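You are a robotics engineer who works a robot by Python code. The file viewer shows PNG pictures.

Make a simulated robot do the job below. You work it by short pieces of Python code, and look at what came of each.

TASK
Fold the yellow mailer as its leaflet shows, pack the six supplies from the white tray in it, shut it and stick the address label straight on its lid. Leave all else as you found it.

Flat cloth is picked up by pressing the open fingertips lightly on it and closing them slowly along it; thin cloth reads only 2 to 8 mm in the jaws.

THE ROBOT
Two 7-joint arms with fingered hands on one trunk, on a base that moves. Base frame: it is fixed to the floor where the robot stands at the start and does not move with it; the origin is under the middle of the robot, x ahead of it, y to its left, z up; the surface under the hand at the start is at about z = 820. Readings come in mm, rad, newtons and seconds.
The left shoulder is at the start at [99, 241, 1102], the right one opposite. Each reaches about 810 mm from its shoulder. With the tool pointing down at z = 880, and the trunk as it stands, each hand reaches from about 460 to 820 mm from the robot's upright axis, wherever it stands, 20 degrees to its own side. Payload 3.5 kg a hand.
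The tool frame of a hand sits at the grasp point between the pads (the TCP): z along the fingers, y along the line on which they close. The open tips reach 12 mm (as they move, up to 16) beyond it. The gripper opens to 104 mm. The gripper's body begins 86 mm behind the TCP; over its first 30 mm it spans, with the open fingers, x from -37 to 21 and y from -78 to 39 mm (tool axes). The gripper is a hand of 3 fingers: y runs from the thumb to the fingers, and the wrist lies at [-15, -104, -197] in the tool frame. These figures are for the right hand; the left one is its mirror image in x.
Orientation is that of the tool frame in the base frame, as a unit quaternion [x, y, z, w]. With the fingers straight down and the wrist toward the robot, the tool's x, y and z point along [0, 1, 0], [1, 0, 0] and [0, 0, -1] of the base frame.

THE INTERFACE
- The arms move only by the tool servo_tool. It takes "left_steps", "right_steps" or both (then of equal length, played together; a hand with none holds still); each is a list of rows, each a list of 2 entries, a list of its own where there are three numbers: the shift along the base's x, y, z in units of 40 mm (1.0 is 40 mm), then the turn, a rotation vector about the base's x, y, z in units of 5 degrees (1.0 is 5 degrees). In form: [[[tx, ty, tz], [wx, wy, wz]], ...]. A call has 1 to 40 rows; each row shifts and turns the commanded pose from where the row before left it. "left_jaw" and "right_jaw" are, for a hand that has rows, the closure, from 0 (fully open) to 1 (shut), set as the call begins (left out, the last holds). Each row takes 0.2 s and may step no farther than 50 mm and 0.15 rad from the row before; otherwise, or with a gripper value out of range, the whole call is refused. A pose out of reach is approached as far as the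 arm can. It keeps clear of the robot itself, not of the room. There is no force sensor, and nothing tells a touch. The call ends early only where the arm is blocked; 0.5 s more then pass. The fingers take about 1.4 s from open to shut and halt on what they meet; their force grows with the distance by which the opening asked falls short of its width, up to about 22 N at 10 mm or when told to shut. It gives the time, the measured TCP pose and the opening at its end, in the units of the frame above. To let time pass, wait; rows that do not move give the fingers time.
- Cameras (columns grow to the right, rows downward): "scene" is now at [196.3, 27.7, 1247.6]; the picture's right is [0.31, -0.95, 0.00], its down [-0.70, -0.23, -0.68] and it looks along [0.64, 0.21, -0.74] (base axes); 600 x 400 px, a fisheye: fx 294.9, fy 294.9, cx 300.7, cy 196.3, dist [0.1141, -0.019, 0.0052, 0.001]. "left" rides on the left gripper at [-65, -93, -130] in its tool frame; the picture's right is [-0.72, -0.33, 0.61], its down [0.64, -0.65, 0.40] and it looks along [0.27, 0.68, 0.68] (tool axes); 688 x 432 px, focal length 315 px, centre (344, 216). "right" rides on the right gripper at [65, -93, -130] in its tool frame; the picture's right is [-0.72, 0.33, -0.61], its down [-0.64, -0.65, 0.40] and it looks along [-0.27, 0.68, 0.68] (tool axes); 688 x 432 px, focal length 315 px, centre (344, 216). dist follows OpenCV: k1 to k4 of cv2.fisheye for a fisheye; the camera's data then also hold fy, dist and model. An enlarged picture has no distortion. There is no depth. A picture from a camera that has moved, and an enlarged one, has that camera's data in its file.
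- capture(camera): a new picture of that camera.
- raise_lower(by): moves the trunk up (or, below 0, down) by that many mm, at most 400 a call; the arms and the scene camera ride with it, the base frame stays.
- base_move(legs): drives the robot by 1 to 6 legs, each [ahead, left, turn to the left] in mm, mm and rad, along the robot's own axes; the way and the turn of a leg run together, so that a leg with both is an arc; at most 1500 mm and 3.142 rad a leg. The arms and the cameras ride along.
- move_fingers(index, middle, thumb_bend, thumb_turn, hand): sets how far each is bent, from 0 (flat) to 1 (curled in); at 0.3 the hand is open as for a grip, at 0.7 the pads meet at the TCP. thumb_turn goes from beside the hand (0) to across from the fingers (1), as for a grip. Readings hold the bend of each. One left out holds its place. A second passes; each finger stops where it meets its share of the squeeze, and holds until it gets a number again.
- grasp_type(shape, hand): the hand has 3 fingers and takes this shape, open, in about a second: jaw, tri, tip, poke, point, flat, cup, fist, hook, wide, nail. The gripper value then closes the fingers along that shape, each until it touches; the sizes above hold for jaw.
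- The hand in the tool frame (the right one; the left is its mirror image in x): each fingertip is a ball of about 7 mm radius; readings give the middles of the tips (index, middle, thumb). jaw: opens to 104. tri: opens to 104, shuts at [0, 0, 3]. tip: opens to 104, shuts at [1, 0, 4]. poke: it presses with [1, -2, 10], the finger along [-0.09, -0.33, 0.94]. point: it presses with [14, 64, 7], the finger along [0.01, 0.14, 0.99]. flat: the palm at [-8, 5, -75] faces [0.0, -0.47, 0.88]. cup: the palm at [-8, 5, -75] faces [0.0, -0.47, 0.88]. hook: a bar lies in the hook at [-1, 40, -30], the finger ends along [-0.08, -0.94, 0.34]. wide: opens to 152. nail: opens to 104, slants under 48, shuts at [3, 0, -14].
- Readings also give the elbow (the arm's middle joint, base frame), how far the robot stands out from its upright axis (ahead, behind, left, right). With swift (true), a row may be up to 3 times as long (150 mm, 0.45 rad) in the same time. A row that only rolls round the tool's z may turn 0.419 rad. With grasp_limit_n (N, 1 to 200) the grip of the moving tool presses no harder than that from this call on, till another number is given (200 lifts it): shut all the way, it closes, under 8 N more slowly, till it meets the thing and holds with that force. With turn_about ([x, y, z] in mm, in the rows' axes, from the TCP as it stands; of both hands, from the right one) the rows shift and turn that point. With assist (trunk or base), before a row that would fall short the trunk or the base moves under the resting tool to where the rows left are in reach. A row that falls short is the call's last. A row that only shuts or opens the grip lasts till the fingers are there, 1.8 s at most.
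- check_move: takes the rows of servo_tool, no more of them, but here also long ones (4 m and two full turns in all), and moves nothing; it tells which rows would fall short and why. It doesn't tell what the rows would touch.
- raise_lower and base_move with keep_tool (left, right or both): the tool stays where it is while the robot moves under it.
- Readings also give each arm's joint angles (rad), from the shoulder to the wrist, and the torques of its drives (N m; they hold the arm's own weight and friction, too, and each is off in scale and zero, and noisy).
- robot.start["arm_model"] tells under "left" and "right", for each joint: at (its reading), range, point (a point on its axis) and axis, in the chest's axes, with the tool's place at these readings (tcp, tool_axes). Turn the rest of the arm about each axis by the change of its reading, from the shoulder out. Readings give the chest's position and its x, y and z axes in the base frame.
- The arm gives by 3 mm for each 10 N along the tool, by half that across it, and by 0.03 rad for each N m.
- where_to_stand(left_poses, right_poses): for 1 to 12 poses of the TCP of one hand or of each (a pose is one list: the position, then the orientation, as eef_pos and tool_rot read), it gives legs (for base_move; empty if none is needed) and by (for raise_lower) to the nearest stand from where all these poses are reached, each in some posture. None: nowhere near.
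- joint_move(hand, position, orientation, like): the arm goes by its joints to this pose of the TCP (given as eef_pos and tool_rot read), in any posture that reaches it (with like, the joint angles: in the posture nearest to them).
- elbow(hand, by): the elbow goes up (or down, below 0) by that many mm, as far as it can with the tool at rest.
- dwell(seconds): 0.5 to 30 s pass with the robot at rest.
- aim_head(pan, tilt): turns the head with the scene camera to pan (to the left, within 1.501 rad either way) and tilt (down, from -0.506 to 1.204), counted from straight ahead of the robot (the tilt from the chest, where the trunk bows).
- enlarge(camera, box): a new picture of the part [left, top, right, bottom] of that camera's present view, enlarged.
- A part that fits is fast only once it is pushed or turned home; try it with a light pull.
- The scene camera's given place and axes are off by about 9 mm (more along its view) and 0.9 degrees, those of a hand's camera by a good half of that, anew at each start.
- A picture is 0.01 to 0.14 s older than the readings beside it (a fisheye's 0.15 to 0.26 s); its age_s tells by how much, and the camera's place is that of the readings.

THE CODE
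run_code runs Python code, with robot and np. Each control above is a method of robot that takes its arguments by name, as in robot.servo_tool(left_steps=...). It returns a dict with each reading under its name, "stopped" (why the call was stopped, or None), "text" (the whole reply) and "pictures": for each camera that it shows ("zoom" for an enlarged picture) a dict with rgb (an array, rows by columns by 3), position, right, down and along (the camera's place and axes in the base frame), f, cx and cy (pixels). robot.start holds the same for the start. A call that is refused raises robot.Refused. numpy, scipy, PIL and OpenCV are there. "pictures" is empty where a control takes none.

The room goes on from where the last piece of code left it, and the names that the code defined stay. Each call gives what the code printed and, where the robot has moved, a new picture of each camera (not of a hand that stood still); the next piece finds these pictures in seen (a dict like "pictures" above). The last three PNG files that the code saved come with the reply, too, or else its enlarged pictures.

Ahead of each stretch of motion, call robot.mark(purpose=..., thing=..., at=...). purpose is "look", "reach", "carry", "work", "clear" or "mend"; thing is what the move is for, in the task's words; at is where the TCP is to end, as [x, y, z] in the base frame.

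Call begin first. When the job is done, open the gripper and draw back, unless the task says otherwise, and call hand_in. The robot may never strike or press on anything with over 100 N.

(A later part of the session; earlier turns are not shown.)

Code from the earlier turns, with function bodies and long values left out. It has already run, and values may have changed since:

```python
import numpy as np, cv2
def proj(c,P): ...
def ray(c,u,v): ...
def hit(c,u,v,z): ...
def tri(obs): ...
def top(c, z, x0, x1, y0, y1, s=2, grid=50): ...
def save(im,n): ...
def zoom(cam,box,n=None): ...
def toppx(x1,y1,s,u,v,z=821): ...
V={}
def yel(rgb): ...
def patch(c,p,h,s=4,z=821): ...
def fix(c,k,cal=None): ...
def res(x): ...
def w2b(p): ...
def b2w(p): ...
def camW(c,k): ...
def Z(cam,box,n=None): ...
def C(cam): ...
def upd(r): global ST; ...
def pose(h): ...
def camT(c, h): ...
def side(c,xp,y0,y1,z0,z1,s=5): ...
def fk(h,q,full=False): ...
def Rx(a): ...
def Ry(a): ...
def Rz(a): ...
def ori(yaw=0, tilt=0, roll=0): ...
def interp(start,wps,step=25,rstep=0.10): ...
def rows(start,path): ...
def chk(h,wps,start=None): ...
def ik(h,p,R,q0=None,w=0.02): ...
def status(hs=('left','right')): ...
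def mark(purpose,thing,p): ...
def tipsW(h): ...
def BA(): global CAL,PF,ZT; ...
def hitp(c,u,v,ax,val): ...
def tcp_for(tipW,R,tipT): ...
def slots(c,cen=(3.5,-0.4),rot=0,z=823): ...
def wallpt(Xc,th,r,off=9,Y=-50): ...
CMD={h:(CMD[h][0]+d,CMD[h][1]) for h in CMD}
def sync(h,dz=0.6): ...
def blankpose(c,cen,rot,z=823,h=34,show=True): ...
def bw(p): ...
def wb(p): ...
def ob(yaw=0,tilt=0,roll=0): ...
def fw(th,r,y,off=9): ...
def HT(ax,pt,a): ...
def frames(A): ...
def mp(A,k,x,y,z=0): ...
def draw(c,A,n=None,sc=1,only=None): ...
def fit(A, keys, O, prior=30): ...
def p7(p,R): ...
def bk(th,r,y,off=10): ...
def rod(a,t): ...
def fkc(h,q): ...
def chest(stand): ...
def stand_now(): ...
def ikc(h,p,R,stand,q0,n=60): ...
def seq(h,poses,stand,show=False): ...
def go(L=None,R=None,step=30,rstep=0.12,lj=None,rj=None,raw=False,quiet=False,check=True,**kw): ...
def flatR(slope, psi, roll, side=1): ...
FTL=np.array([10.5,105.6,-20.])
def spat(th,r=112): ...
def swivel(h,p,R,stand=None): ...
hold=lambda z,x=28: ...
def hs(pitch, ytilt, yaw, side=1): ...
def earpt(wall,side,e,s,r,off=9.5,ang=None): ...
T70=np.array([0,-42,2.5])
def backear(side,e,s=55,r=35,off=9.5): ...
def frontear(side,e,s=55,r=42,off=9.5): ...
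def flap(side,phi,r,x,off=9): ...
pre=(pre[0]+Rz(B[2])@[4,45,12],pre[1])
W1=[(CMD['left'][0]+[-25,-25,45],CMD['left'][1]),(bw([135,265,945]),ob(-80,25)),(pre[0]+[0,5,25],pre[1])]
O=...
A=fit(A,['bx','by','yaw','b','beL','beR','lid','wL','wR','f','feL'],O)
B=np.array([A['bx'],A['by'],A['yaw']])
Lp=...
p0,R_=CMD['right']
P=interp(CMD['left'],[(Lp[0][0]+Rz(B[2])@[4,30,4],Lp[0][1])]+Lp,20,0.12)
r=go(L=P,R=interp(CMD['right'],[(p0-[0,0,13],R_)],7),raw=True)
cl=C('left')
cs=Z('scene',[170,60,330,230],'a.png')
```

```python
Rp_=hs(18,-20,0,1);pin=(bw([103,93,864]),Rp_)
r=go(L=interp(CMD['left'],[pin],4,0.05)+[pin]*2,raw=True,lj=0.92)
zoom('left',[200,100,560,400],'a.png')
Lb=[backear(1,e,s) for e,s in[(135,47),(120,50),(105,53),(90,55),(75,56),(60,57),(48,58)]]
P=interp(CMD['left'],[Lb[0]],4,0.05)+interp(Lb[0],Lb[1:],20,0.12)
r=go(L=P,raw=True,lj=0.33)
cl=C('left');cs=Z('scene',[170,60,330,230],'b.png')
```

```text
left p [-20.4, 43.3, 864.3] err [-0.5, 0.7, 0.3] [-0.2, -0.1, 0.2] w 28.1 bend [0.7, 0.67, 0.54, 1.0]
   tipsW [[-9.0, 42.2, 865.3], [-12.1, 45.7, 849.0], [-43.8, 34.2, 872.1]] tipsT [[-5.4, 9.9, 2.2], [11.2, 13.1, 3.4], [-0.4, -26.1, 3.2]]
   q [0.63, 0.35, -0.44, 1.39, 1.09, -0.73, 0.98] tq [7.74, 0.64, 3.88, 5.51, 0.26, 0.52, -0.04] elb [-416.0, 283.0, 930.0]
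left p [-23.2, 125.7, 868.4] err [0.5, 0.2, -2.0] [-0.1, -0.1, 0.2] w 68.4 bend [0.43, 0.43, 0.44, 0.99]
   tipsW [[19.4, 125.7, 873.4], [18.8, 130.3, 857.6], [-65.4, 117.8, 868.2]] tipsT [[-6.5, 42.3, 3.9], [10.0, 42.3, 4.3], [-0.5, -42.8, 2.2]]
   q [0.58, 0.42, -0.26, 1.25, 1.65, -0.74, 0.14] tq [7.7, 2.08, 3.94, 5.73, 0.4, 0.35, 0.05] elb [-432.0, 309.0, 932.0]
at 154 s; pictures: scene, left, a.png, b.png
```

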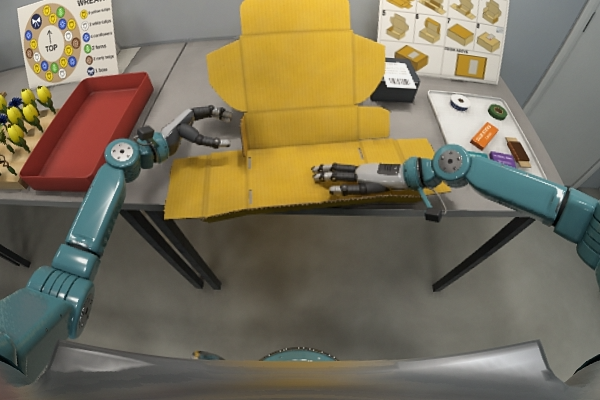

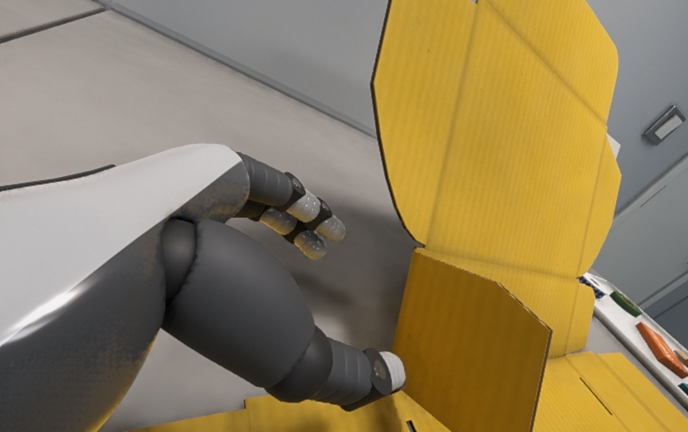

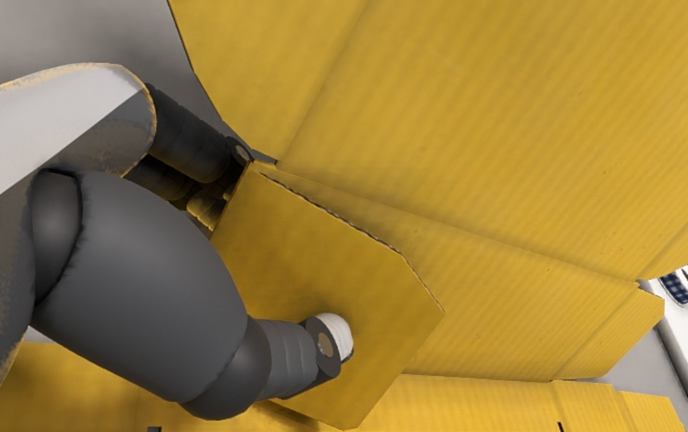

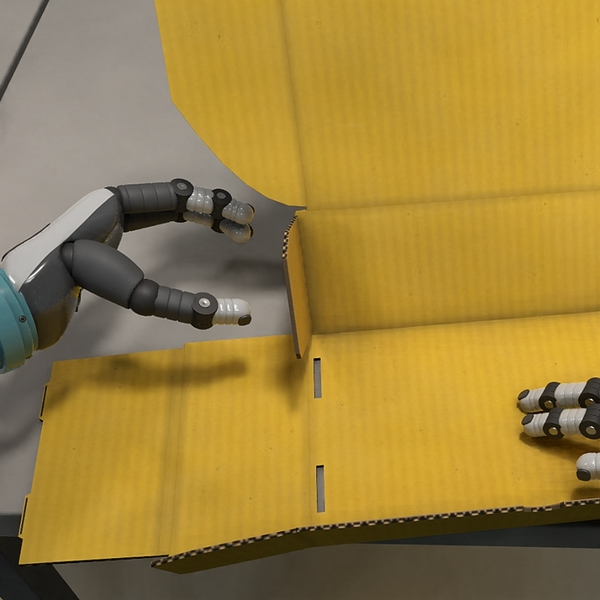

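```python
A['beL']=90
A=fit(A,['beL','b'],[(cl,551,330,'beL',150,207.5),(cl,499,283,'beL',162,183),(cl,419,249,'b',167,126),(cs,297,357,'beL',90,206),(cs,284,258,'beL',150,207.5)])
t=wb([-43.8,34.2,872.1]);a=np.radians(62);nd=(t[0]-84)*-np.sin(a)+(t[2]-821.5)*np.cos(a);s=np.hypot(nd,127.5-t[1]);print(t,nd,180-np.degrees(np.arctan2(nd,127.5-t[1]))+np.degrees(np.arcsin(9.5/s)))
Lf=[frontear(1,e,s) for e,s in[(-20,62),(-8,58),(8,56),(24,55),(40,55),(55,55),(70,55),(85,55),(100,53),(113,51),(125,49),(135,47)]]
out=lambda w,d:(w[0]+Rz(B[2])@np.array(d,float),w[1])
W1=[out(Lb[-1],[-25,55,10]),out(Lf[0],[0,50,25]),out(Lf[0],[0,25,3])]
P=interp(CMD['left'],W1,32,0.13)+interp(W1[-1],Lf,20,0.12)
mark('work','front left ear of the mailer',Lf[-1][0])
r=go(L=P,raw=True)
cl=C('left');cs=Z('scene',[170,100,330,270],'a.png')
```

```text
{'beL': np.float64(87.0), 'b': np.float64(56.3)} res [0.4, -5.0, 1.4, -5.0, 0.5, -3.7, 0.2, 1.1, -0.9, 2.7]
[ 78.2  87.7 872.1] 28.846707353968515 155.1863506209745
left p [-224.7, 28.3, 870.7] err [0.0, -0.8, -1.5] [-0.1, -0.1, 0.0] w 69.4 bend [0.43, 0.43, 0.44, 0.99]
   tipsW [[-181.9, 25.8, 881.1], [-181.5, 31.5, 865.5], [-266.8, 22.8, 864.7]] tipsT [[-6.6, 43.5, 3.6], [10.0, 42.3, 4.3], [-0.5, -42.8, 2.2]]
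   q [-0.08, 0.44, -0.26, 2.1, 1.11, -0.52, 0.46] tq [2.07, 1.8, 2.47, 6.04, 0.34, 0.38, 0.04] elb [-610.0, 311.0, 900.0]
at 160 s; pictures: scene, left, a.png
```

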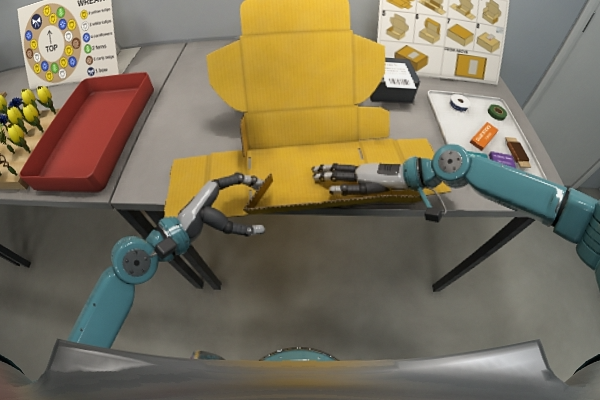

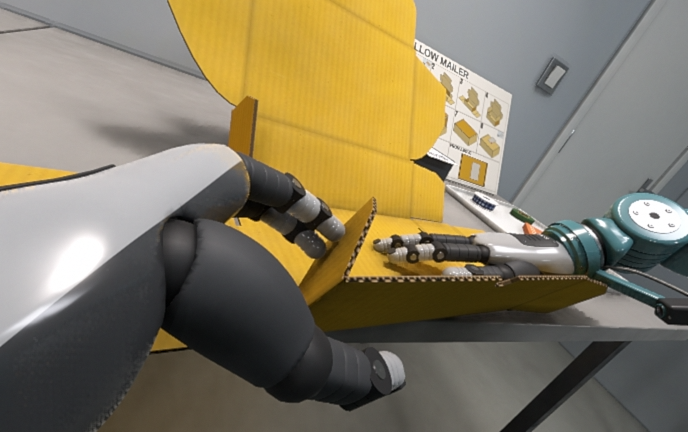

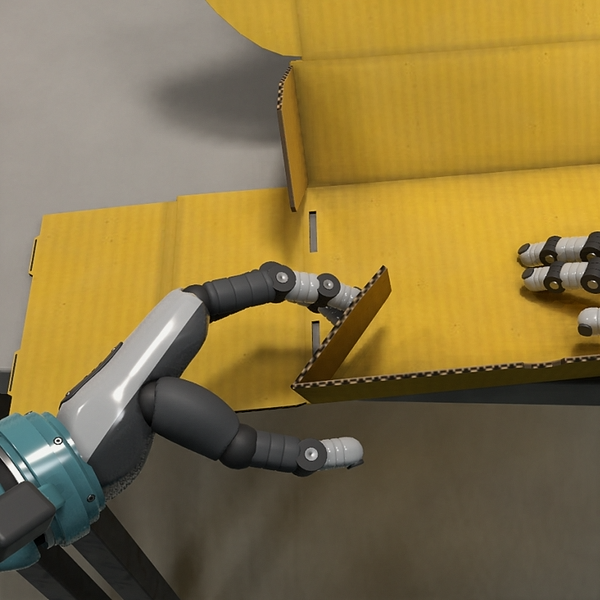

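```python
Rp_=hs(22,15,0,1);pin=(bw([-94,95,871]),Rp_)
r=go(L=interp(CMD['left'],[pin],4,0.05)+[pin]*2,raw=True,lj=0.8)
print(wb(tipsW('left')));zoom('left',[200,130,560,400],'a.png')
Lb=[frontear(1,e,s) for e,s in[(135,47),(120,50),(105,53),(90,55),(75,56),(60,57),(48,58)]]
P=interp(CMD['left'],[Lb[0]],4,0.05)+interp(Lb[0],Lb[1:],20,0.12)
mark('clear','front left ear of the mailer',Lb[-1][0])
r=go(L=P,raw=True,lj=0.33)
cl=C('left');cs=Z('scene',[170,100,330,270],'b.png')
```

```text
left p [-215.3, 19.0, 869.8] err [0.2, -0.1, -1.2] [0.2, -0.4, 0.2] w 44.6 bend [0.49, 0.51, 0.58, 1.0]
   tipsW [[-183.1, 14.1, 882.3], [-181.3, 22.0, 866.6], [-234.2, 16.3, 865.1]] tipsT [[-6.2, 34.2, 3.8], [11.3, 32.3, 2.7], [-0.9, -19.5, 1.9]]
   q [-0.01, 0.49, -0.35, 2.02, 1.3, -0.41, 0.22] tq [2.92, 1.22, 3.77, 6.2, 0.2, 0.74, 0.09] elb [-586.0, 325.0, 904.0]
[[ -62.5   85.8  882.3]
 [ -59.7   93.4  866.6]
 [-112.9   94.6  865.1]]
left p [-236.9, 98.7, 875.3] err [0.1, 0.4, -1.3] [0.0, 0.1, -0.2] w 69.4 bend [0.43, 0.43, 0.43, 0.99]
   tipsW [[-193.2, 97.9, 880.2], [-195.4, 104.9, 863.0], [-279.5, 90.6, 873.8]] tipsT [[-7.0, 43.2, 4.0], [11.7, 42.0, 3.8], [0.4, -43.3, 3.1]]
   q [-0.19, 0.61, -0.09, 2.15, 1.27, -0.56, 0.55] tq [2.36, 3.38, 4.12, 5.52, 0.34, 0.58, 0.01] elb [-627.0, 357.0, 930.0]
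at 164 s; pictures: scene, left, a.png, b.png
```

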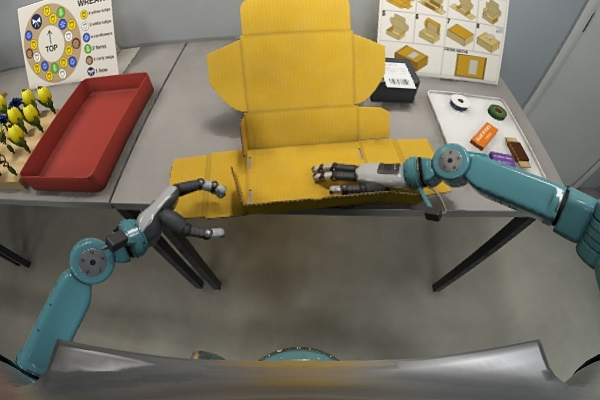

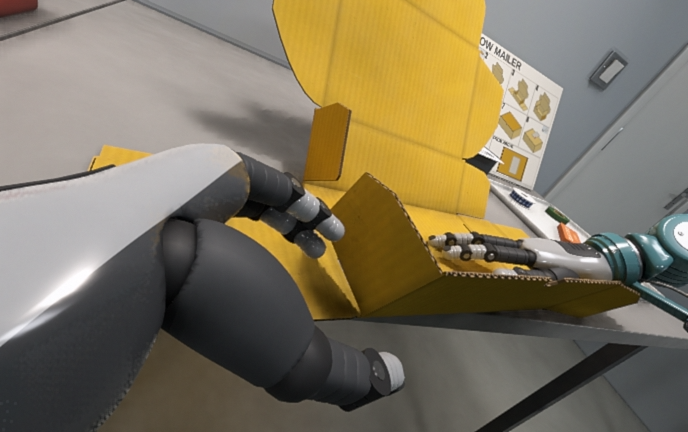

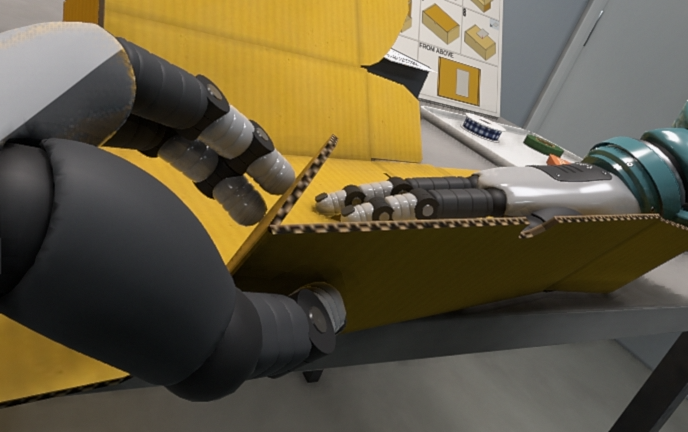

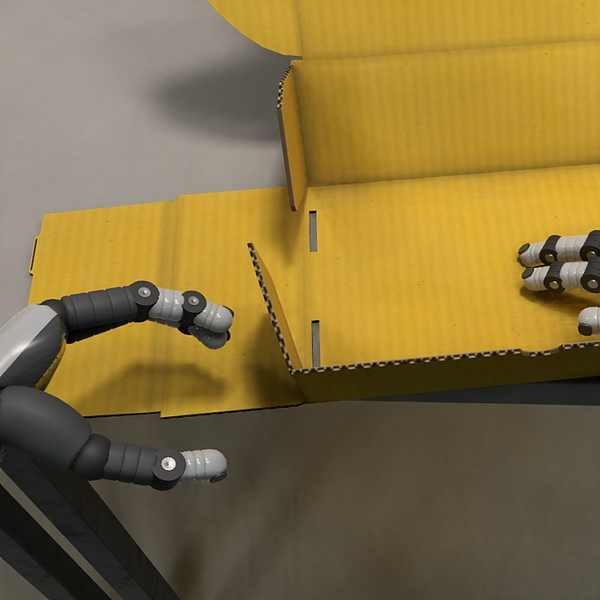

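```python
A['feL']=75
A=fit(A,['feL','f'],[(cl,367,173,'feL',-150,207.5),(cl,441,272,'f',-167.5,128),(cs,250,244,'feL',-150,207.5),(cs,292,370,'f',-167.5,128)])
Rq=flatR(22,-8,0);sp=lambda p,R=Rq:(tcp_for(p,R,FTL),R)
mark('reach','left side wall of the mailer',sp(bw([-62,265,793]))[0])
W1=[out(Lb[-1],[-10,60,15]),(bw([-125,330,870]),hs(30,25,8)),(sp(bw([-80,345,850]),flatR(30,-12,0)))]
print([wb(w[0]) for w in W1]);print(chk('left',W1+[sp(bw([-64,325,793])),sp(bw([-62,265,793]))])['text'])
for w in W1+[sp(bw([-64,325,793])),sp(bw([-62,265,793]))]:
    p,R=w;print('thumb',(p+R@[0,-43,3]).round(),'cam',(p+R@[-65,-93,-130]).round(),'wrist',(p+R@[15,-104,-197]).round())
```

```text
{'feL': np.float64(74.6), 'f': np.float64(70.6)} res [-0.2, -3.5, 4.2, -2.3, -0.1, -0.6, 0.5, 1.6]
[array([-115. ,  236.3,  891.6]), array([-125.,  330.,  870.]), array([-111.4,  442.4,  815.5])]
every row is in reach
left fingertips at the last pose, as now bent (base frame): [[433.0, 634.0, 752.0], [450.0, 633.0, 752.0], [446.0, 716.0, 730.0]]
thumb [-297.  148.  890.] cam [-359.  240. 1001.] wrist [-382.  330.  951.]
thumb [-316.  244.  853.] cam [-412.  317.  952.] wrist [-415.  417.  919.]
thumb [-292.  401.  807.] cam [-376.  444.  931.] wrist [-307.  489.  996.]
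thumb [-262.  380.  730.] cam [-347.  444.  844.] wrist [-278.  493.  905.]
thumb [-252.  321.  730.] cam [-337.  385.  844.] wrist [-268.  434.  905.]
at 164 s; pictures: scene
```

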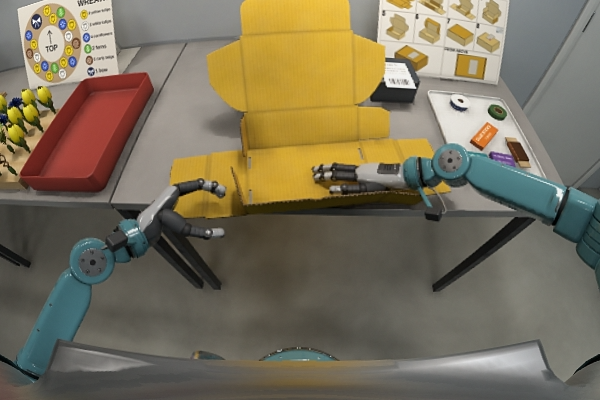

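```python
r=go(L=[W1[0]],quiet=True)
upd(robot.grasp_type(shape='flat',hand='left'))
r=go(L=[W1[2],sp(bw([-66,325,795])),(*sp(bw([-63,268,793])),15)],step=28,rstep=0.14)
cl=C('left');cs=Z('scene',[120,120,300,280],'a.png')
```

```text
left p [-242.0, 283.4, 743.2] err [0.9, -1.0, -1.5] [0.1, -0.0, 0.2] w 96.1 bend [0.0, 0.0, 0.32, 0.0]
   tipsW [[-229.8, 198.2, 793.6], [-205.3, 193.4, 791.2], [-269.7, 232.0, 804.9]] tipsT [[-11.2, 95.8, -25.2], [11.1, 106.0, -19.8], [-40.5, 57.3, -47.9]]
   q [0.17, 0.76, -0.05, 1.44, 1.7, -1.34, -1.54] tq [3.75, 5.54, 5.53, 3.88, 0.68, 0.01, 0.07] elb [-541.0, 398.0, 956.0]
at 171 s; pictures: scene, left, a.png
```

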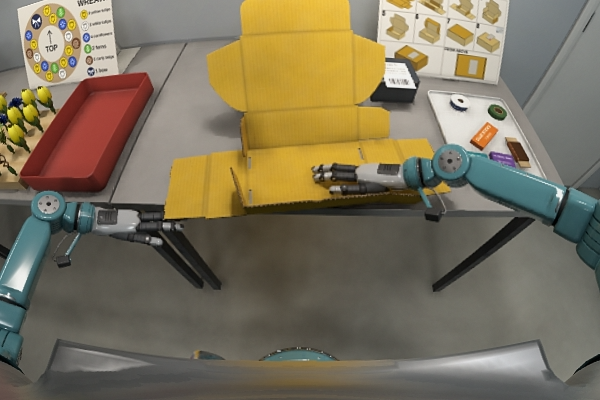

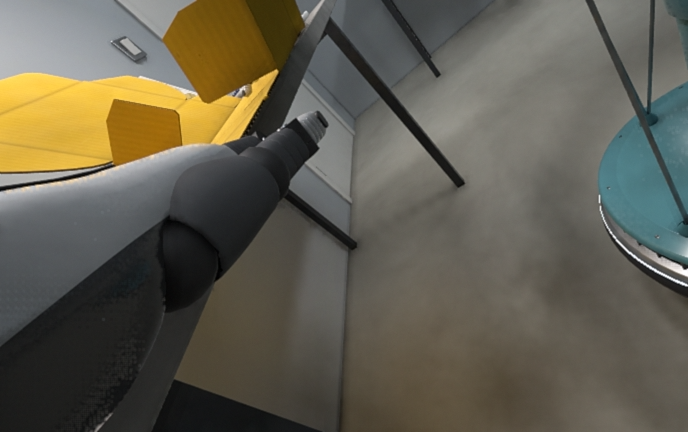

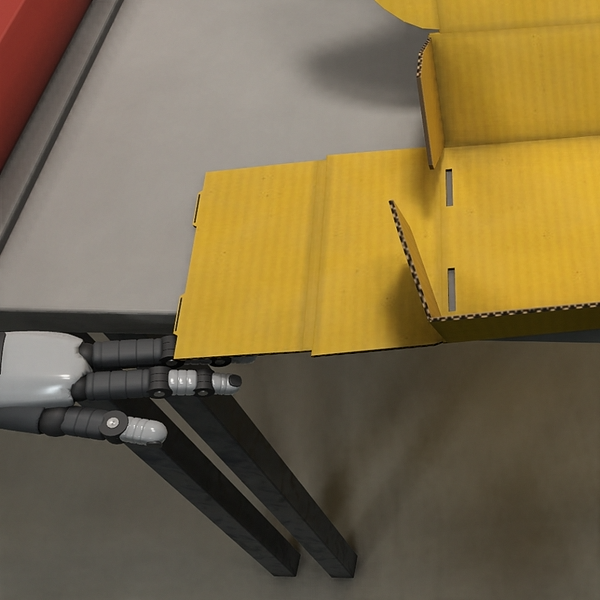

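```python
mark('work','left side wall of the mailer',sp(flap(1,90,140,0))[0])
Rq2=flatR(22,-3,0)
P=[sp(bw(p)) for p in[(-63,267,806),(-63,266,818),(-62,264,830),(-52,261,843),(-38,258,857)]]+[sp(flap(1,a,r_,x),Rq2) for a,r_,x in[(27,131,-22),(35,134,-8),(43,137,2),(51,139,8),(59,140,8),(67,140,8),(75,140,8),(83,140,8),(90,140,8)]]
r=go(L=P,raw=True)
cl=C('left');cs=Z('scene',[160,70,330,250],'a.png');cr=C('right')
```

```text
left p [-148.2, 168.3, 912.0] err [-0.2, -1.6, -1.2] [0.2, -0.3, 0.2] w 96.1 bend [0.0, 0.0, 0.32, 0.0]
   tipsW [[-143.7, 82.4, 962.4], [-119.7, 75.0, 961.2], [-180.5, 119.5, 973.6]] tipsT [[-11.2, 95.8, -25.2], [11.0, 106.7, -20.7], [-40.5, 57.3, -47.9]]
   q [0.71, 0.67, -0.29, 1.62, 1.59, -1.48, -0.99] tq [7.06, 3.25, 5.8, 4.38, 0.64, 0.53, 0.1] elb [-423.0, 374.0, 984.0]
at 174 s; pictures: scene, left, a.png
```

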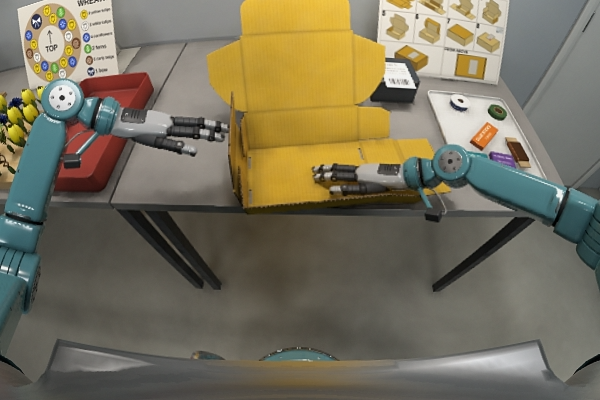

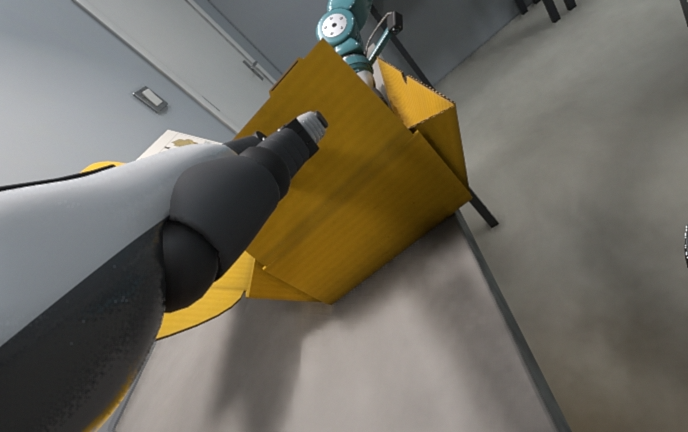

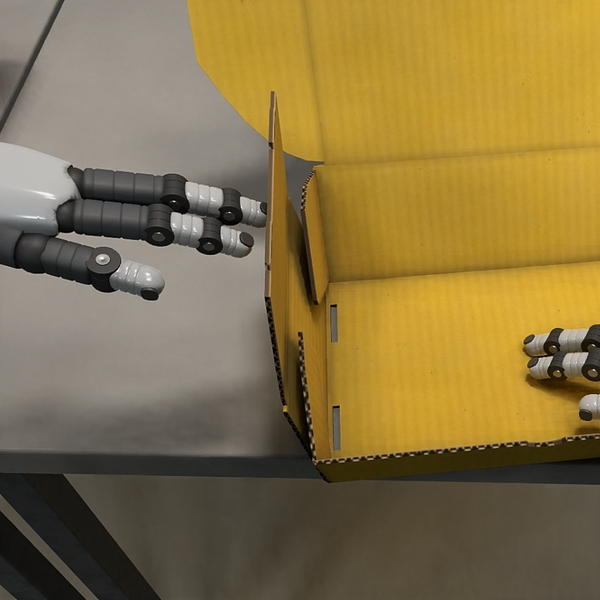

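```python
A.update(oL=80,sL=10,iL=10,b=57)
O=[(cs,272,92,'iL',79,302),(cs,267,298,'iL',-79,302),(cs,284,413,'oL',-85.5,215),(cs,314,461,'f',-167.5,128),(cs,300,334,'feL',-150,207.5),(cs,315,305,'beL',90,206),(cs,303,207,'beL',150,207.5),(cs,318,165,'b',167,126),(cl,320,41,'iL',-79,302),(cl,415,131,'oL',-85.5,215),(cl,472,198,'base',-84,131.5),(cl,331,304,'base',84,131.5),(cl,246,296,'b',167,127),(cl,455,104,'f',-167.5,128),(cl,379,59,'feL',-150,207.5),(cl,262,267,'oL',85.5,215)]
A=fit(A,['oL','sL','iL','b','f','feL','beL','bx','by'],O)
draw(cl,A,'a.png');draw(cs,A,'b.png')
s1=Z('scene',[190,0,410,150]);r=upd(robot.dwell(seconds=15));s2=Z('scene',[190,0,410,150]);status()
save(np.clip(np.abs(s1['rgb'].astype(int)-s2['rgb'])*3,0,255).astype(np.uint8),'c.png')
```

```text
{'oL': np.float64(83.6), 'sL': np.float64(6.3), 'iL': np.float64(3.1), 'b': np.float64(55.0), 'f': np.float64(65.9), 'feL': np.float64(85.4), 'beL': np.float64(87.3), 'bx': np.float64(-109.7), 'by': np.float64(-63.2)} res [0.3, 0.1, -0.2, 0.3, 6.7, -1.6, 2.3, 4.3, 0.0, -0.5, 0.6, -2.9, -0.5, 2.5, -0.5, 3.2, 4.2, -1.4, 4.1, 3.5, -1.6, 1.2, -0.5, 1.0, 0.3, 1.0, 0.2, -0.8, -20.1, 107.6, 0.9, 5.4]
left p [-148.2, 168.1, 912.1] err [-0.2, -1.8, -1.1] [0.1, -0.2, -0.0] w 96.1 bend [0.0, 0.0, 0.32, 0.0]
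   tipsW [[-143.9, 82.2, 962.5], [-120.2, 74.8, 958.3], [-180.6, 119.5, 973.7]] tipsT [[-11.2, 95.8, -25.2], [10.8, 105.8, -17.9], [-40.5, 57.3, -47.9]]
   q [0.71, 0.66, -0.29, 1.62, 1.59, -1.48, -0.99] tq [7.18, 3.04, 5.23, 4.04, 0.54, 0.5, 0.12] elb [-423.0, 374.0, 984.0]
right p [-158.7, -158.7, 782.8] err [1.4, 1.8, 9.3] [1.9, -1.6, -0.0] w 0.0 bend [0.0, 0.0, 0.7, 0.0]
   tipsW [[-130.0, -78.7, 835.2], [-104.3, -76.1, 828.3], [-169.3, -109.4, 849.6]] tipsT [[12.5, 95.8, -25.2], [-11.2, 106.6, -19.2], [39.7, 57.0, -46.6]]
   q [1.08, 0.81, -1.44, 1.55, 2.03, -0.54, -0.93] tq [5.59, 5.42, 0.36, -0.58, -0.88, -0.89, 0.19] elb [-373.0, -486.0, 1041.0]
at 189 s; pictures: scene, a.png, b.png, c.png
```

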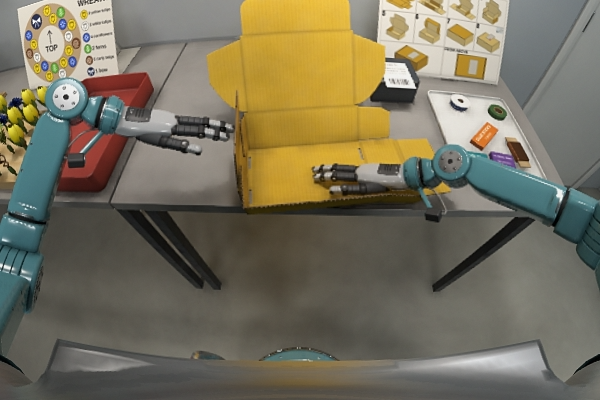

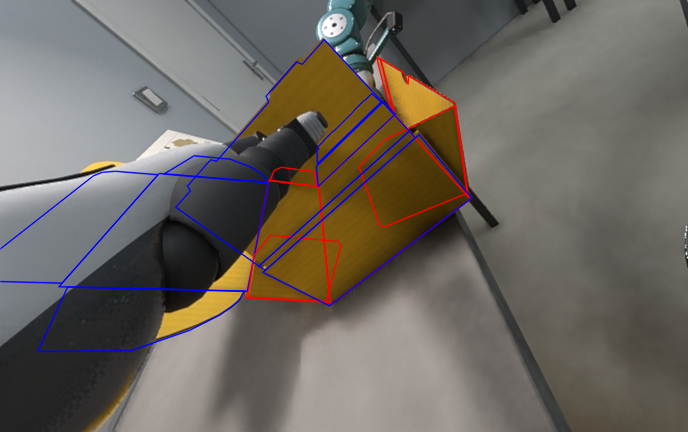

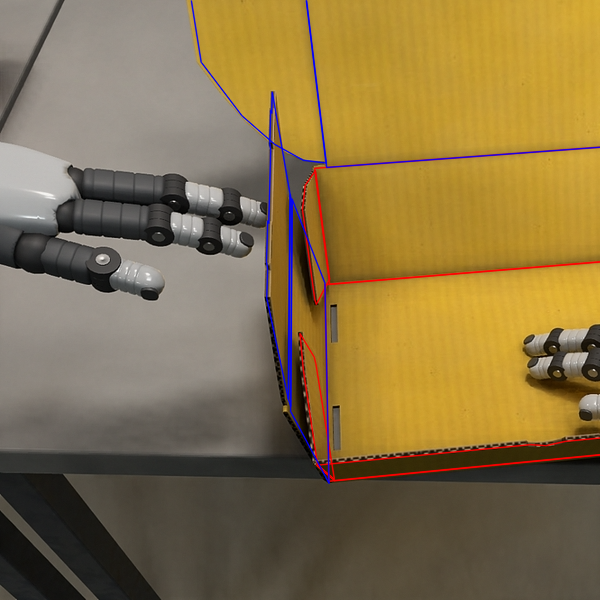

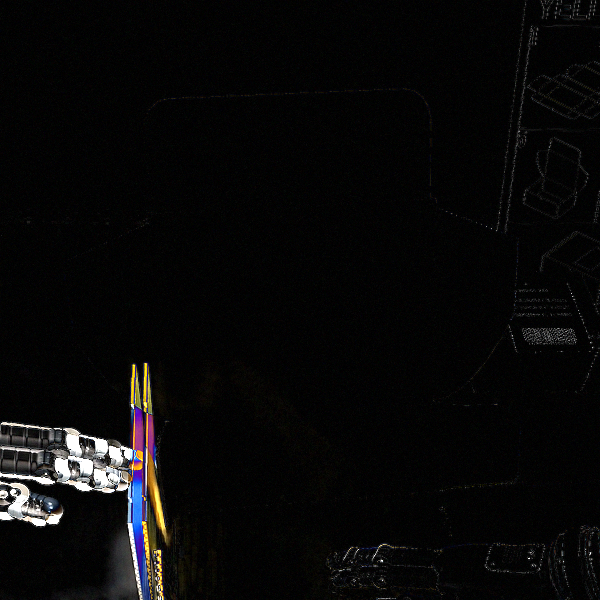

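```python
Rst=flatR(65,0,0)
lh=lambda z,x=-10,y=50:(tcp_for(bw([x,y,z]),Rst,FTL),Rst)
P=[sp(flap(1,a,140,8),Rq2) for a in(80,68,56,44,32,22,14)]
W=[(P[-1][0]+Rz(B[2])@[0,55,8],Rq2),(tcp_for(bw([-10,290,960]),flatR(35,0,0),FTL),flatR(35,0,0)),lh(950,y=75),lh(850)]
print(chk('left',P+W)['text'])
for w in P[-2:]+W:
    p,R=w;print('tip',(p+R@FTL).round(),'cam',(p+R@[-65,-93,-130]).round(),'wrist',(p+R@[15,-104,-197]).round())
mark('mend','left side wall of the mailer',P[-2][0])
r=go(L=P[:-1],raw=True);upd(robot.dwell(seconds=0.5))
cl=C('left');cs=Z('scene',[140,70,330,250],'a.png')
```

```text
every row is in reach
left fingertips at the last pose, as now bent (base frame): [[430.0, 368.0, 858.0], [450.0, 358.0, 847.0], [406.0, 399.0, 895.0]]
tip [-136.  201.  866.] cam [-251.  404.  917.] wrist [-177.  447.  978.]
tip [-137.  205.  847.] cam [-251.  409.  898.] wrist [-178.  452.  959.]
tip [-144.  260.  855.] cam [-258.  464.  906.] wrist [-185.  507.  967.]
tip [-157.  223.  960.] cam [-259.  416. 1059.] wrist [-181.  441. 1126.]
tip [-130.   10.  950.] cam [-221.  126. 1138.] wrist [-139.  116. 1203.]
tip [-126.  -15.  850.] cam [-218.  102. 1038.] wrist [-136.   91. 1103.]
left p [-162.1, 291.5, 816.2] err [2.0, -1.6, -1.1] [0.0, -0.2, -0.0] w 96.1 bend [0.0, 0.01, 0.32, 0.0]
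   tipsW [[-157.8, 205.7, 866.8], [-134.6, 199.5, 859.2], [-194.5, 242.9, 877.9]] tipsT [[-11.2, 95.8, -25.2], [10.5, 103.6, -15.0], [-40.5, 57.3, -47.9]]
   q [0.59, 0.75, -0.19, 1.22, 1.68, -1.55, -1.49] tq [6.67, 5.3, 5.02, 3.8, 0.56, 0.09, 0.06] elb [-449.0, 393.0, 983.0]
at 191 s; pictures: scene, left, a.png
```

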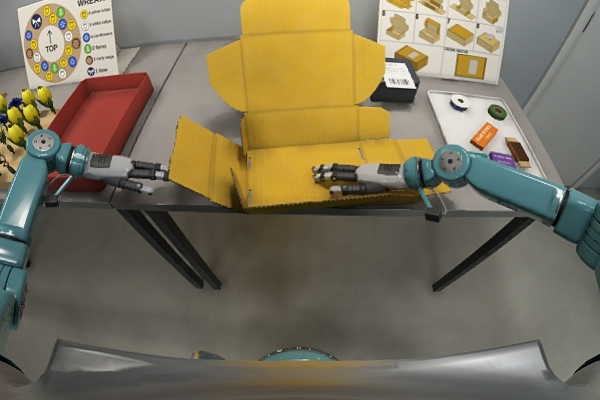

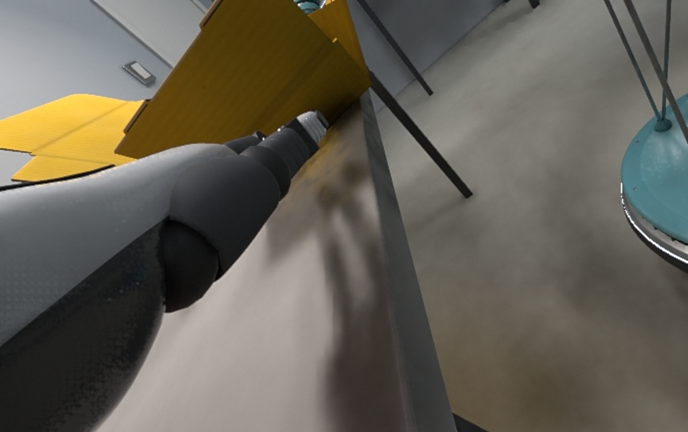

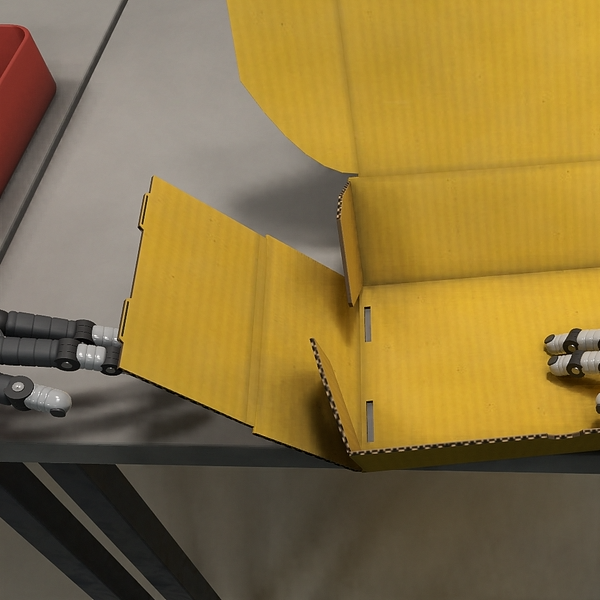

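```python
A.update(oL=35,sL=2,iL=2)
O=[(cs,153,177,'iL',79,302),(cs,120,371,'iL',-79,302),(cs,253,433,'oL',-85.5,215),(cs,268,235,'oL',85.5,215),(cs,352,453,'f',-167.5,128),(cs,313,338,'feL',-150,207.5),(cs,351,305,'beL',90,206),(cs,338,215,'beL',150,207.5),(cs,353,176,'b',167,126),(cl,116,151,'iL',79,302),(cl,335,40,'oL',-85.5,215),(cs,367,323,'base',44.5,125.3),(cs,370,421,'base',-44.5,125.3)]
A=fit(A,['oL','sL','b','f','feL','beL','bx','by'],O);print(wb(mp(A,'iL',0,305)))
lh=lambda z,x=-10,y=50:(tcp_for(bw([x,y,z]),Rst,FTL),Rst)
Rm=flatR(33,0,0)
W=[(CMD['left'][0]+Rz(B[2])@[0,45,20],Rq2),(tcp_for(bw([-10,300,965]),Rm,FTL),Rm),(tcp_for(bw([-10,170,985]),flatR(48,0,0),FTL),flatR(48,0,0)),lh(930,y=55),(*lh(845),22),(*lh(823),8)]
mark('reach','base of the mailer',lh(823)[0])
r=go(L=W,step=32,rstep=0.14)
```

```text
{'oL': np.float64(46.9), 'sL': np.float64(-0.9), 'b': np.float64(54.3), 'f': np.float64(66.7), 'feL': np.float64(74.9), 'beL': np.float64(87.6), 'bx': np.float64(-109.2), 'by': np.float64(-62.7)} res [0.9, 0.9, 0.1, -0.9, 2.7, -0.7, -0.1, 0.7, -1.4, 0.2, -0.1, -0.3, -0.5, -2.7, 0.4, 1.0, -1.0, 3.0, -1.7, 4.0, 1.3, 0.3, 0.8, 2.1, 0.4, 0.4]
[  0.8 249.  949.2]
left p [-148.6, 85.4, 857.3] err [1.6, -0.9, 4.2] [-1.4, -0.6, -0.2] w 96.1 bend [0.0, 0.01, 0.32, 0.0]
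   tipsW [[-147.4, -12.5, 838.7], [-125.2, -13.3, 827.5], [-179.8, 8.5, 875.6]] tipsT [[-11.2, 95.8, -25.2], [10.6, 103.9, -16.5], [-40.5, 57.3, -47.9]]
   q [1.2, 0.45, -1.12, 1.55, 1.19, -1.56, -0.5] tq [5.13, -1.06, 2.45, 2.09, 0.13, 0.55, 0.08] elb [-319.0, 303.0, 1045.0]
at 196 s; pictures: scene, left
```

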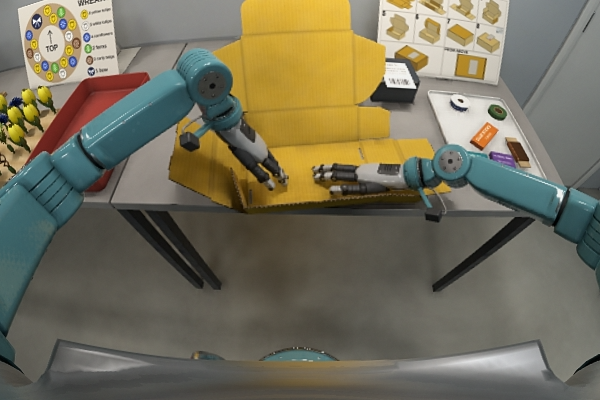

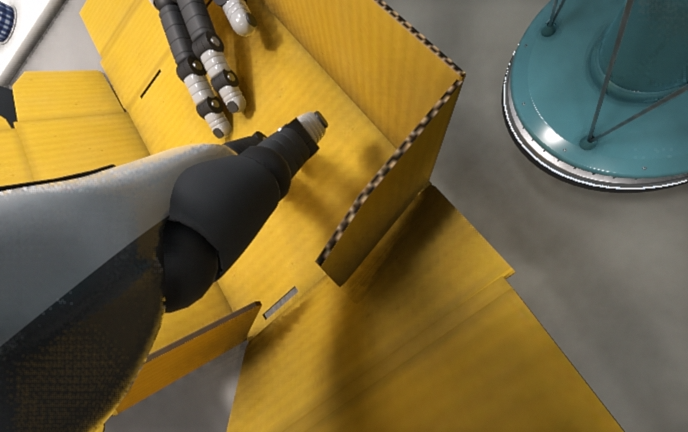

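```python
def backearR(e,s=55,r=35,off=9.5):
    R=hs(np.interp(e,[30,110],[30,18]),np.interp(e,[60,135],[0,-10]),np.interp(e,[0,70],[22,0]),-1);return (tcp_for(earpt('b',-1,e,s,r,off),R,T70),R)
A['b']=55
Lp=[backearR(e,s,r_) for e,s,r_ in[(-16,62,40),(-5,60,38),(10,57,36),(25,55,35),(40,55,35),(55,55,35),(70,55,35),(85,55,35),(100,53,35),(113,51,35),(125,49,35),(135,47,35)]]
HP={'idx':[6,42,4],'mid':[-11,42,4],'pipTop':[15,61,-33],'mcpTop':[20,50,-78],'palmTop':[21,39,-100],'cam':[65,-93,-130],'wrist':[-15,-104,-197],'th':[0,-42,2.5]}
pre=[out(Lp[0],[-70,-48,25]),out(Lp[0],[0,-48,3])]
for w in pre+Lp[:3]:print({k:(w[0]+w[1]@v).round().astype(int).tolist() for k,v in HP.items()})
p0,R_=pose('right');W0=[(CMD['right'][0]+[0,0,25],R_),(CMD['right'][0]+[10,-10,95],R_),(bw([-10,-255,935]),ob(75,25))]
print(chk('right',W0+pre+Lp)['text'])
c=camW(V['s2tray'],'s');save(top(c,840,-200,200,-700,-330,2,50),'a.png')
```

```text
{'idx': [60, -303, 869], 'mid': [58, -311, 854], 'pipTop': [72, -334, 895], 'mcpTop': [52, -367, 922], 'palmTop': [37, -382, 934], 'cam': [-92, -353, 987], 'wrist': [-127, -445, 951], 'th': [-22, -286, 864]}
{'idx': [130, -294, 847], 'mid': [128, -302, 832], 'pipTop': [141, -325, 873], 'mcpTop': [121, -358, 900], 'palmTop': [106, -373, 912], 'cam': [-23, -344, 965], 'wrist': [-58, -436, 929], 'th': [47, -277, 842]}
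{'idx': [124, -246, 844], 'mid': [121, -254, 829], 'pipTop': [135, -278, 870], 'mcpTop': [115, -310, 897], 'palmTop': [100, -325, 909], 'cam': [-29, -296, 962], 'wrist': [-64, -388, 926], 'th': [41, -229, 839]}
{'idx': [113, -250, 849], 'mid': [111, -258, 834], 'pipTop': [125, -281, 875], 'mcpTop': [105, -313, 902], 'palmTop': [90, -329, 914], 'cam': [-39, -299, 967], 'wrist': [-74, -391, 931], 'th': [31, -233, 844]}
{'idx': [101, -246, 856], 'mid': [99, -254, 841], 'pipTop': [114, -276, 882], 'mcpTop': [96, -310, 909], 'palmTop': [81, -326, 921], 'cam': [-49, -304, 974], 'wrist': [-79, -398, 938], 'th': [17, -233, 851]}
every row is in reach
right fingertips at the last pose, as now bent (base frame): [[623.0, 133.0, 870.0], [628.0, 130.0, 845.0], [587.0, 131.0, 910.0]]
at 196 s; pictures: scene, a.png
```

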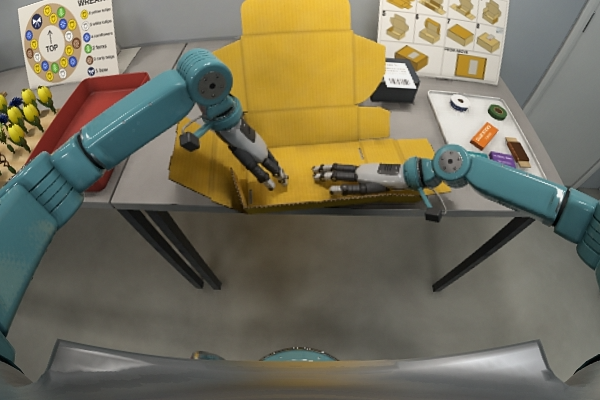

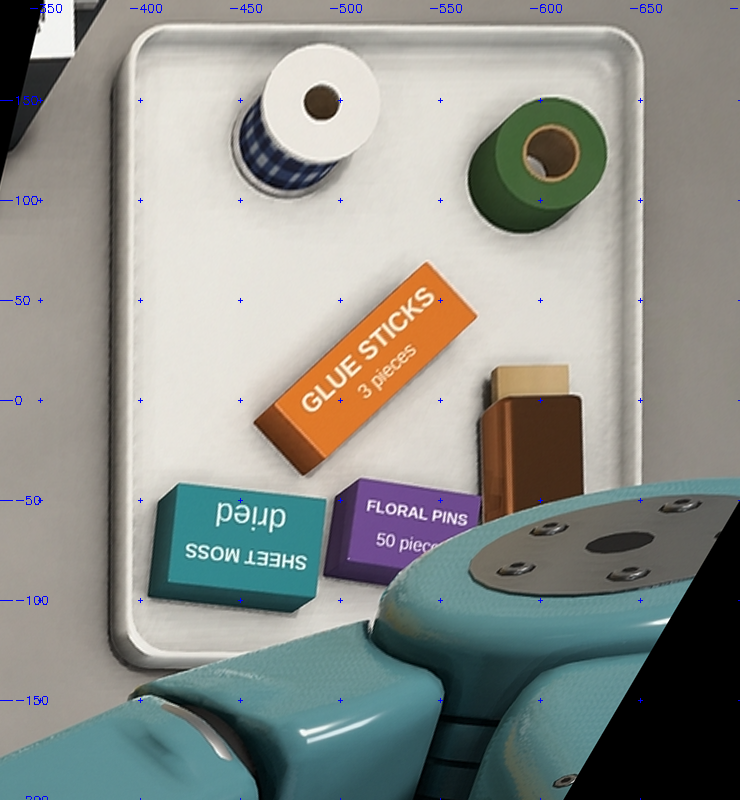

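```python
def handpts(op,side=-1):
    h=op/2+7;sx=1 if side==-1 else -1
    pts={'idx':[6,h,4,8],'mid':[-11,h,4,8],'pip':[7,0.55*h+13+(h>30)*8,-31,9],'pipm':[-11,0.55*h+20,-31,9],'mcp':[8,31,-78,12],'mcpm':[-16,31,-78,12],'palm':[3,20,-100,20],'th':[0,-h,2.5,8.5],'ip':[0,-(0.65*h+15),-15,9],'thenar':[0,-45,-68,21],'cam':[65,-93,-130,22],'flange':[-12,-60,-140,42],'wrist':[-15,-104,-197,52]}
    return {k:(np.array([v[0]*sx,v[1],v[2]]),v[3]) for k,v in pts.items()}
OBS={'label':([106,-330,894],[222,-250,902]),'disp':([130,-350,820],[250,-228,900]),'table':([-193,-700,795],[500,900,820]),'tray':([-115,-665,820],[205,-395,845]),'items':([-100,-640,820],[180,-410,866]),'red':([-160,396,820],[260,700,876])}
def clear(path,pts,show=True):
    best={}
    for i,(p,R) in enumerate(path):
        for k,(v,rad) in pts.items():
            q=p+R@v
            for o,(lo,hi) in OBS.items():
                d=np.linalg.norm(q-np.clip(q,lo,hi))-rad
                if o not in best or d<best[o][0]: best[o]=(round(d),k,i)
    if show:print({o:v for o,v in best.items() if v[0]<40})
    return best
def bearR(e,op,s=55,r=36,off=9.5):
    R=hs(np.interp(e,[30,110],[27,18]),np.interp(e,[60,135],[0,-10]),np.interp(e,[0,70],[10,0]),-1);return (tcp_for(earpt('b',-1,e,s,r,off),R,[0,-op/2-7,2.5]),R)
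L1=[bearR(e,16,s,r_) for e,s,r_ in[(-22,64,43),(-10,62,40),(5,60,38),(20,58,36),(35,56,36),(50,55,36)]]
L2=[bearR(e,70,s) for e,s in[(55,55),(70,55),(85,55),(100,53),(113,51),(125,49),(135,47)]]
pre=[out(L1[0],[-70,-42,25]),out(L1[0],[0,-42,3])]
clear(interp(pre[0],pre[1:]+L1,10),handpts(16));clear(L2,handpts(70));print(chk('right',W0+pre+L1+L2)['text'])
```

```text
{'label': (3, 'mcp', 8), 'disp': (22, 'mcp', 7), 'table': (-1, 'mid', 12), 'tray': (8, 'flange', 8), 'items': (-11, 'flange', 7)}
{'label': (27, 'pip', 0), 'table': (21, 'mid', 6), 'items': (24, 'wrist', 0)}
right hand would fall short: row 5, 6 (row 5: the arm is stretched; short by 18.0 mm and 0.0 rad; another posture of the arm reaches the last pose; with assist the robot looks for a place from which the rows are in reach)
right fingertips at the last pose, as now bent (base frame): [[623.0, 133.0, 871.0], [628.0, 130.0, 845.0], [587.0, 131.0, 911.0]]
at 196 s; pictures: scene
```

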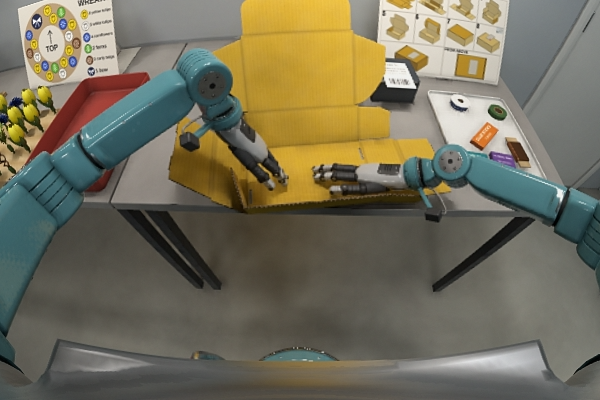

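```python
A['f']=67
def fearR(e,s=55,r=42,off=9.5):
    R=hs(26,np.interp(e,[60,135],[0,10]),0,-1);return (tcp_for(earpt('f',-1,e,s,r,off),R,[-2,42,4]),R)
Lf=[fearR(e,s) for e,s in[(-24,62),(-10,58),(6,56),(22,55),(38,55),(54,55),(70,55),(85,55),(100,53),(113,51),(125,49),(135,47)]]
pre=[out(Lf[0],[0,-50,30]),out(Lf[0],[0,-28,4])]
p0,R_=pose('right');W0=[(CMD['right'][0]+[0,0,22],R_),(CMD['right'][0]+[0,-15,100],R_),(bw([-95,-290,935]),ob(70,25))]
clear(interp(W0[-1],pre+Lf,10),handpts(70));print(chk('right',W0+pre+Lf)['text'])
mark('reach','front right ear of the mailer',Lf[0][0])
r=go(R=W0,step=28,quiet=True)
upd(robot.grasp_type(shape='jaw',hand='right'))
r=go(R=pre+Lf[:1],step=28,rstep=0.14,rj=0.33)
cr=C('right');draw(cr,A,'a.png')
```

```text
{'table': (18, 'mid', 23)}
every row is in reach
right fingertips at the last pose, as now bent (base frame): [[409.0, 195.0, 910.0], [422.0, 188.0, 887.0], [364.0, 195.0, 938.0]]
right p [-257.1, -266.4, 849.2] err [1.3, 0.4, -1.3] [0.1, -0.3, 0.2] w 69.0 bend [0.43, 0.43, 0.44, 0.99]
   tipsW [[-216.4, -254.3, 853.0], [-215.0, -261.2, 838.0], [-300.4, -269.2, 847.7]] tipsT [[6.1, 42.0, 4.4], [-10.5, 42.4, 4.6], [0.2, -43.2, 3.3]]
   q [-0.14, 1.14, -0.3, 1.92, 2.45, -0.48, -0.43] tq [3.6, 9.16, 5.06, 3.18, 0.49, -0.1, -0.05] elb [-571.0, -559.0, 1040.0]
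at 204 s; pictures: scene, right, left, a.png
```

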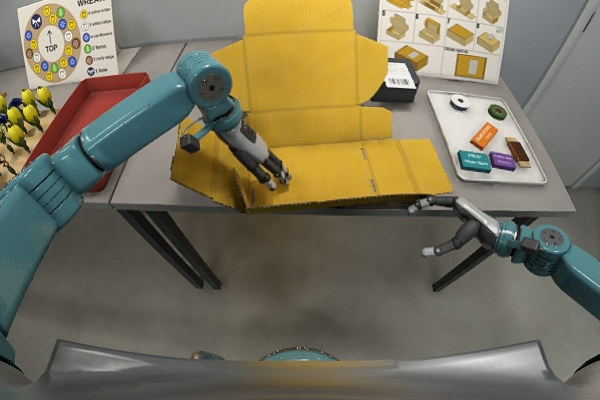

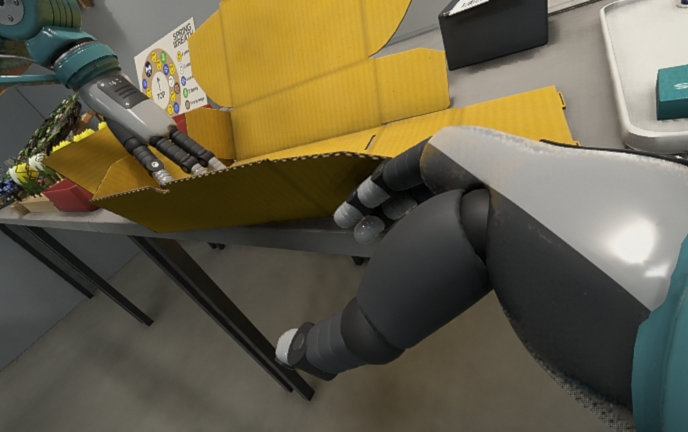

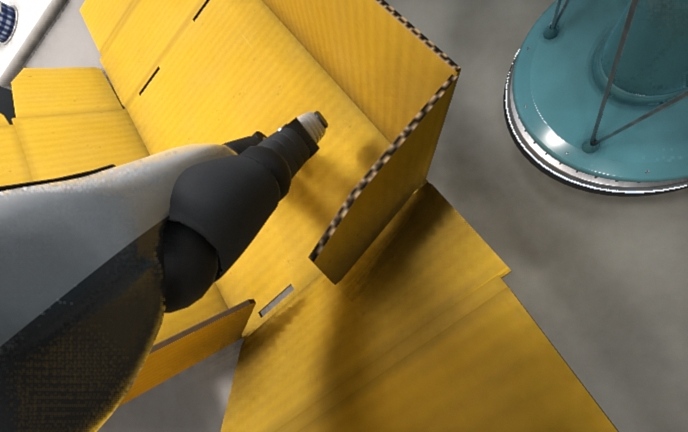

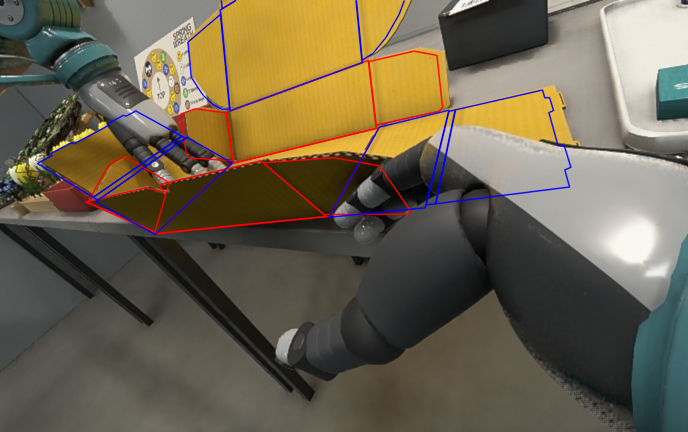

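```python
cs=Z('scene',[280,90,470,230],'a.png');TR1=Z('scene',[420,80,560,200],'b.png')
```

```text
at 204 s; pictures: a.png, b.png
```

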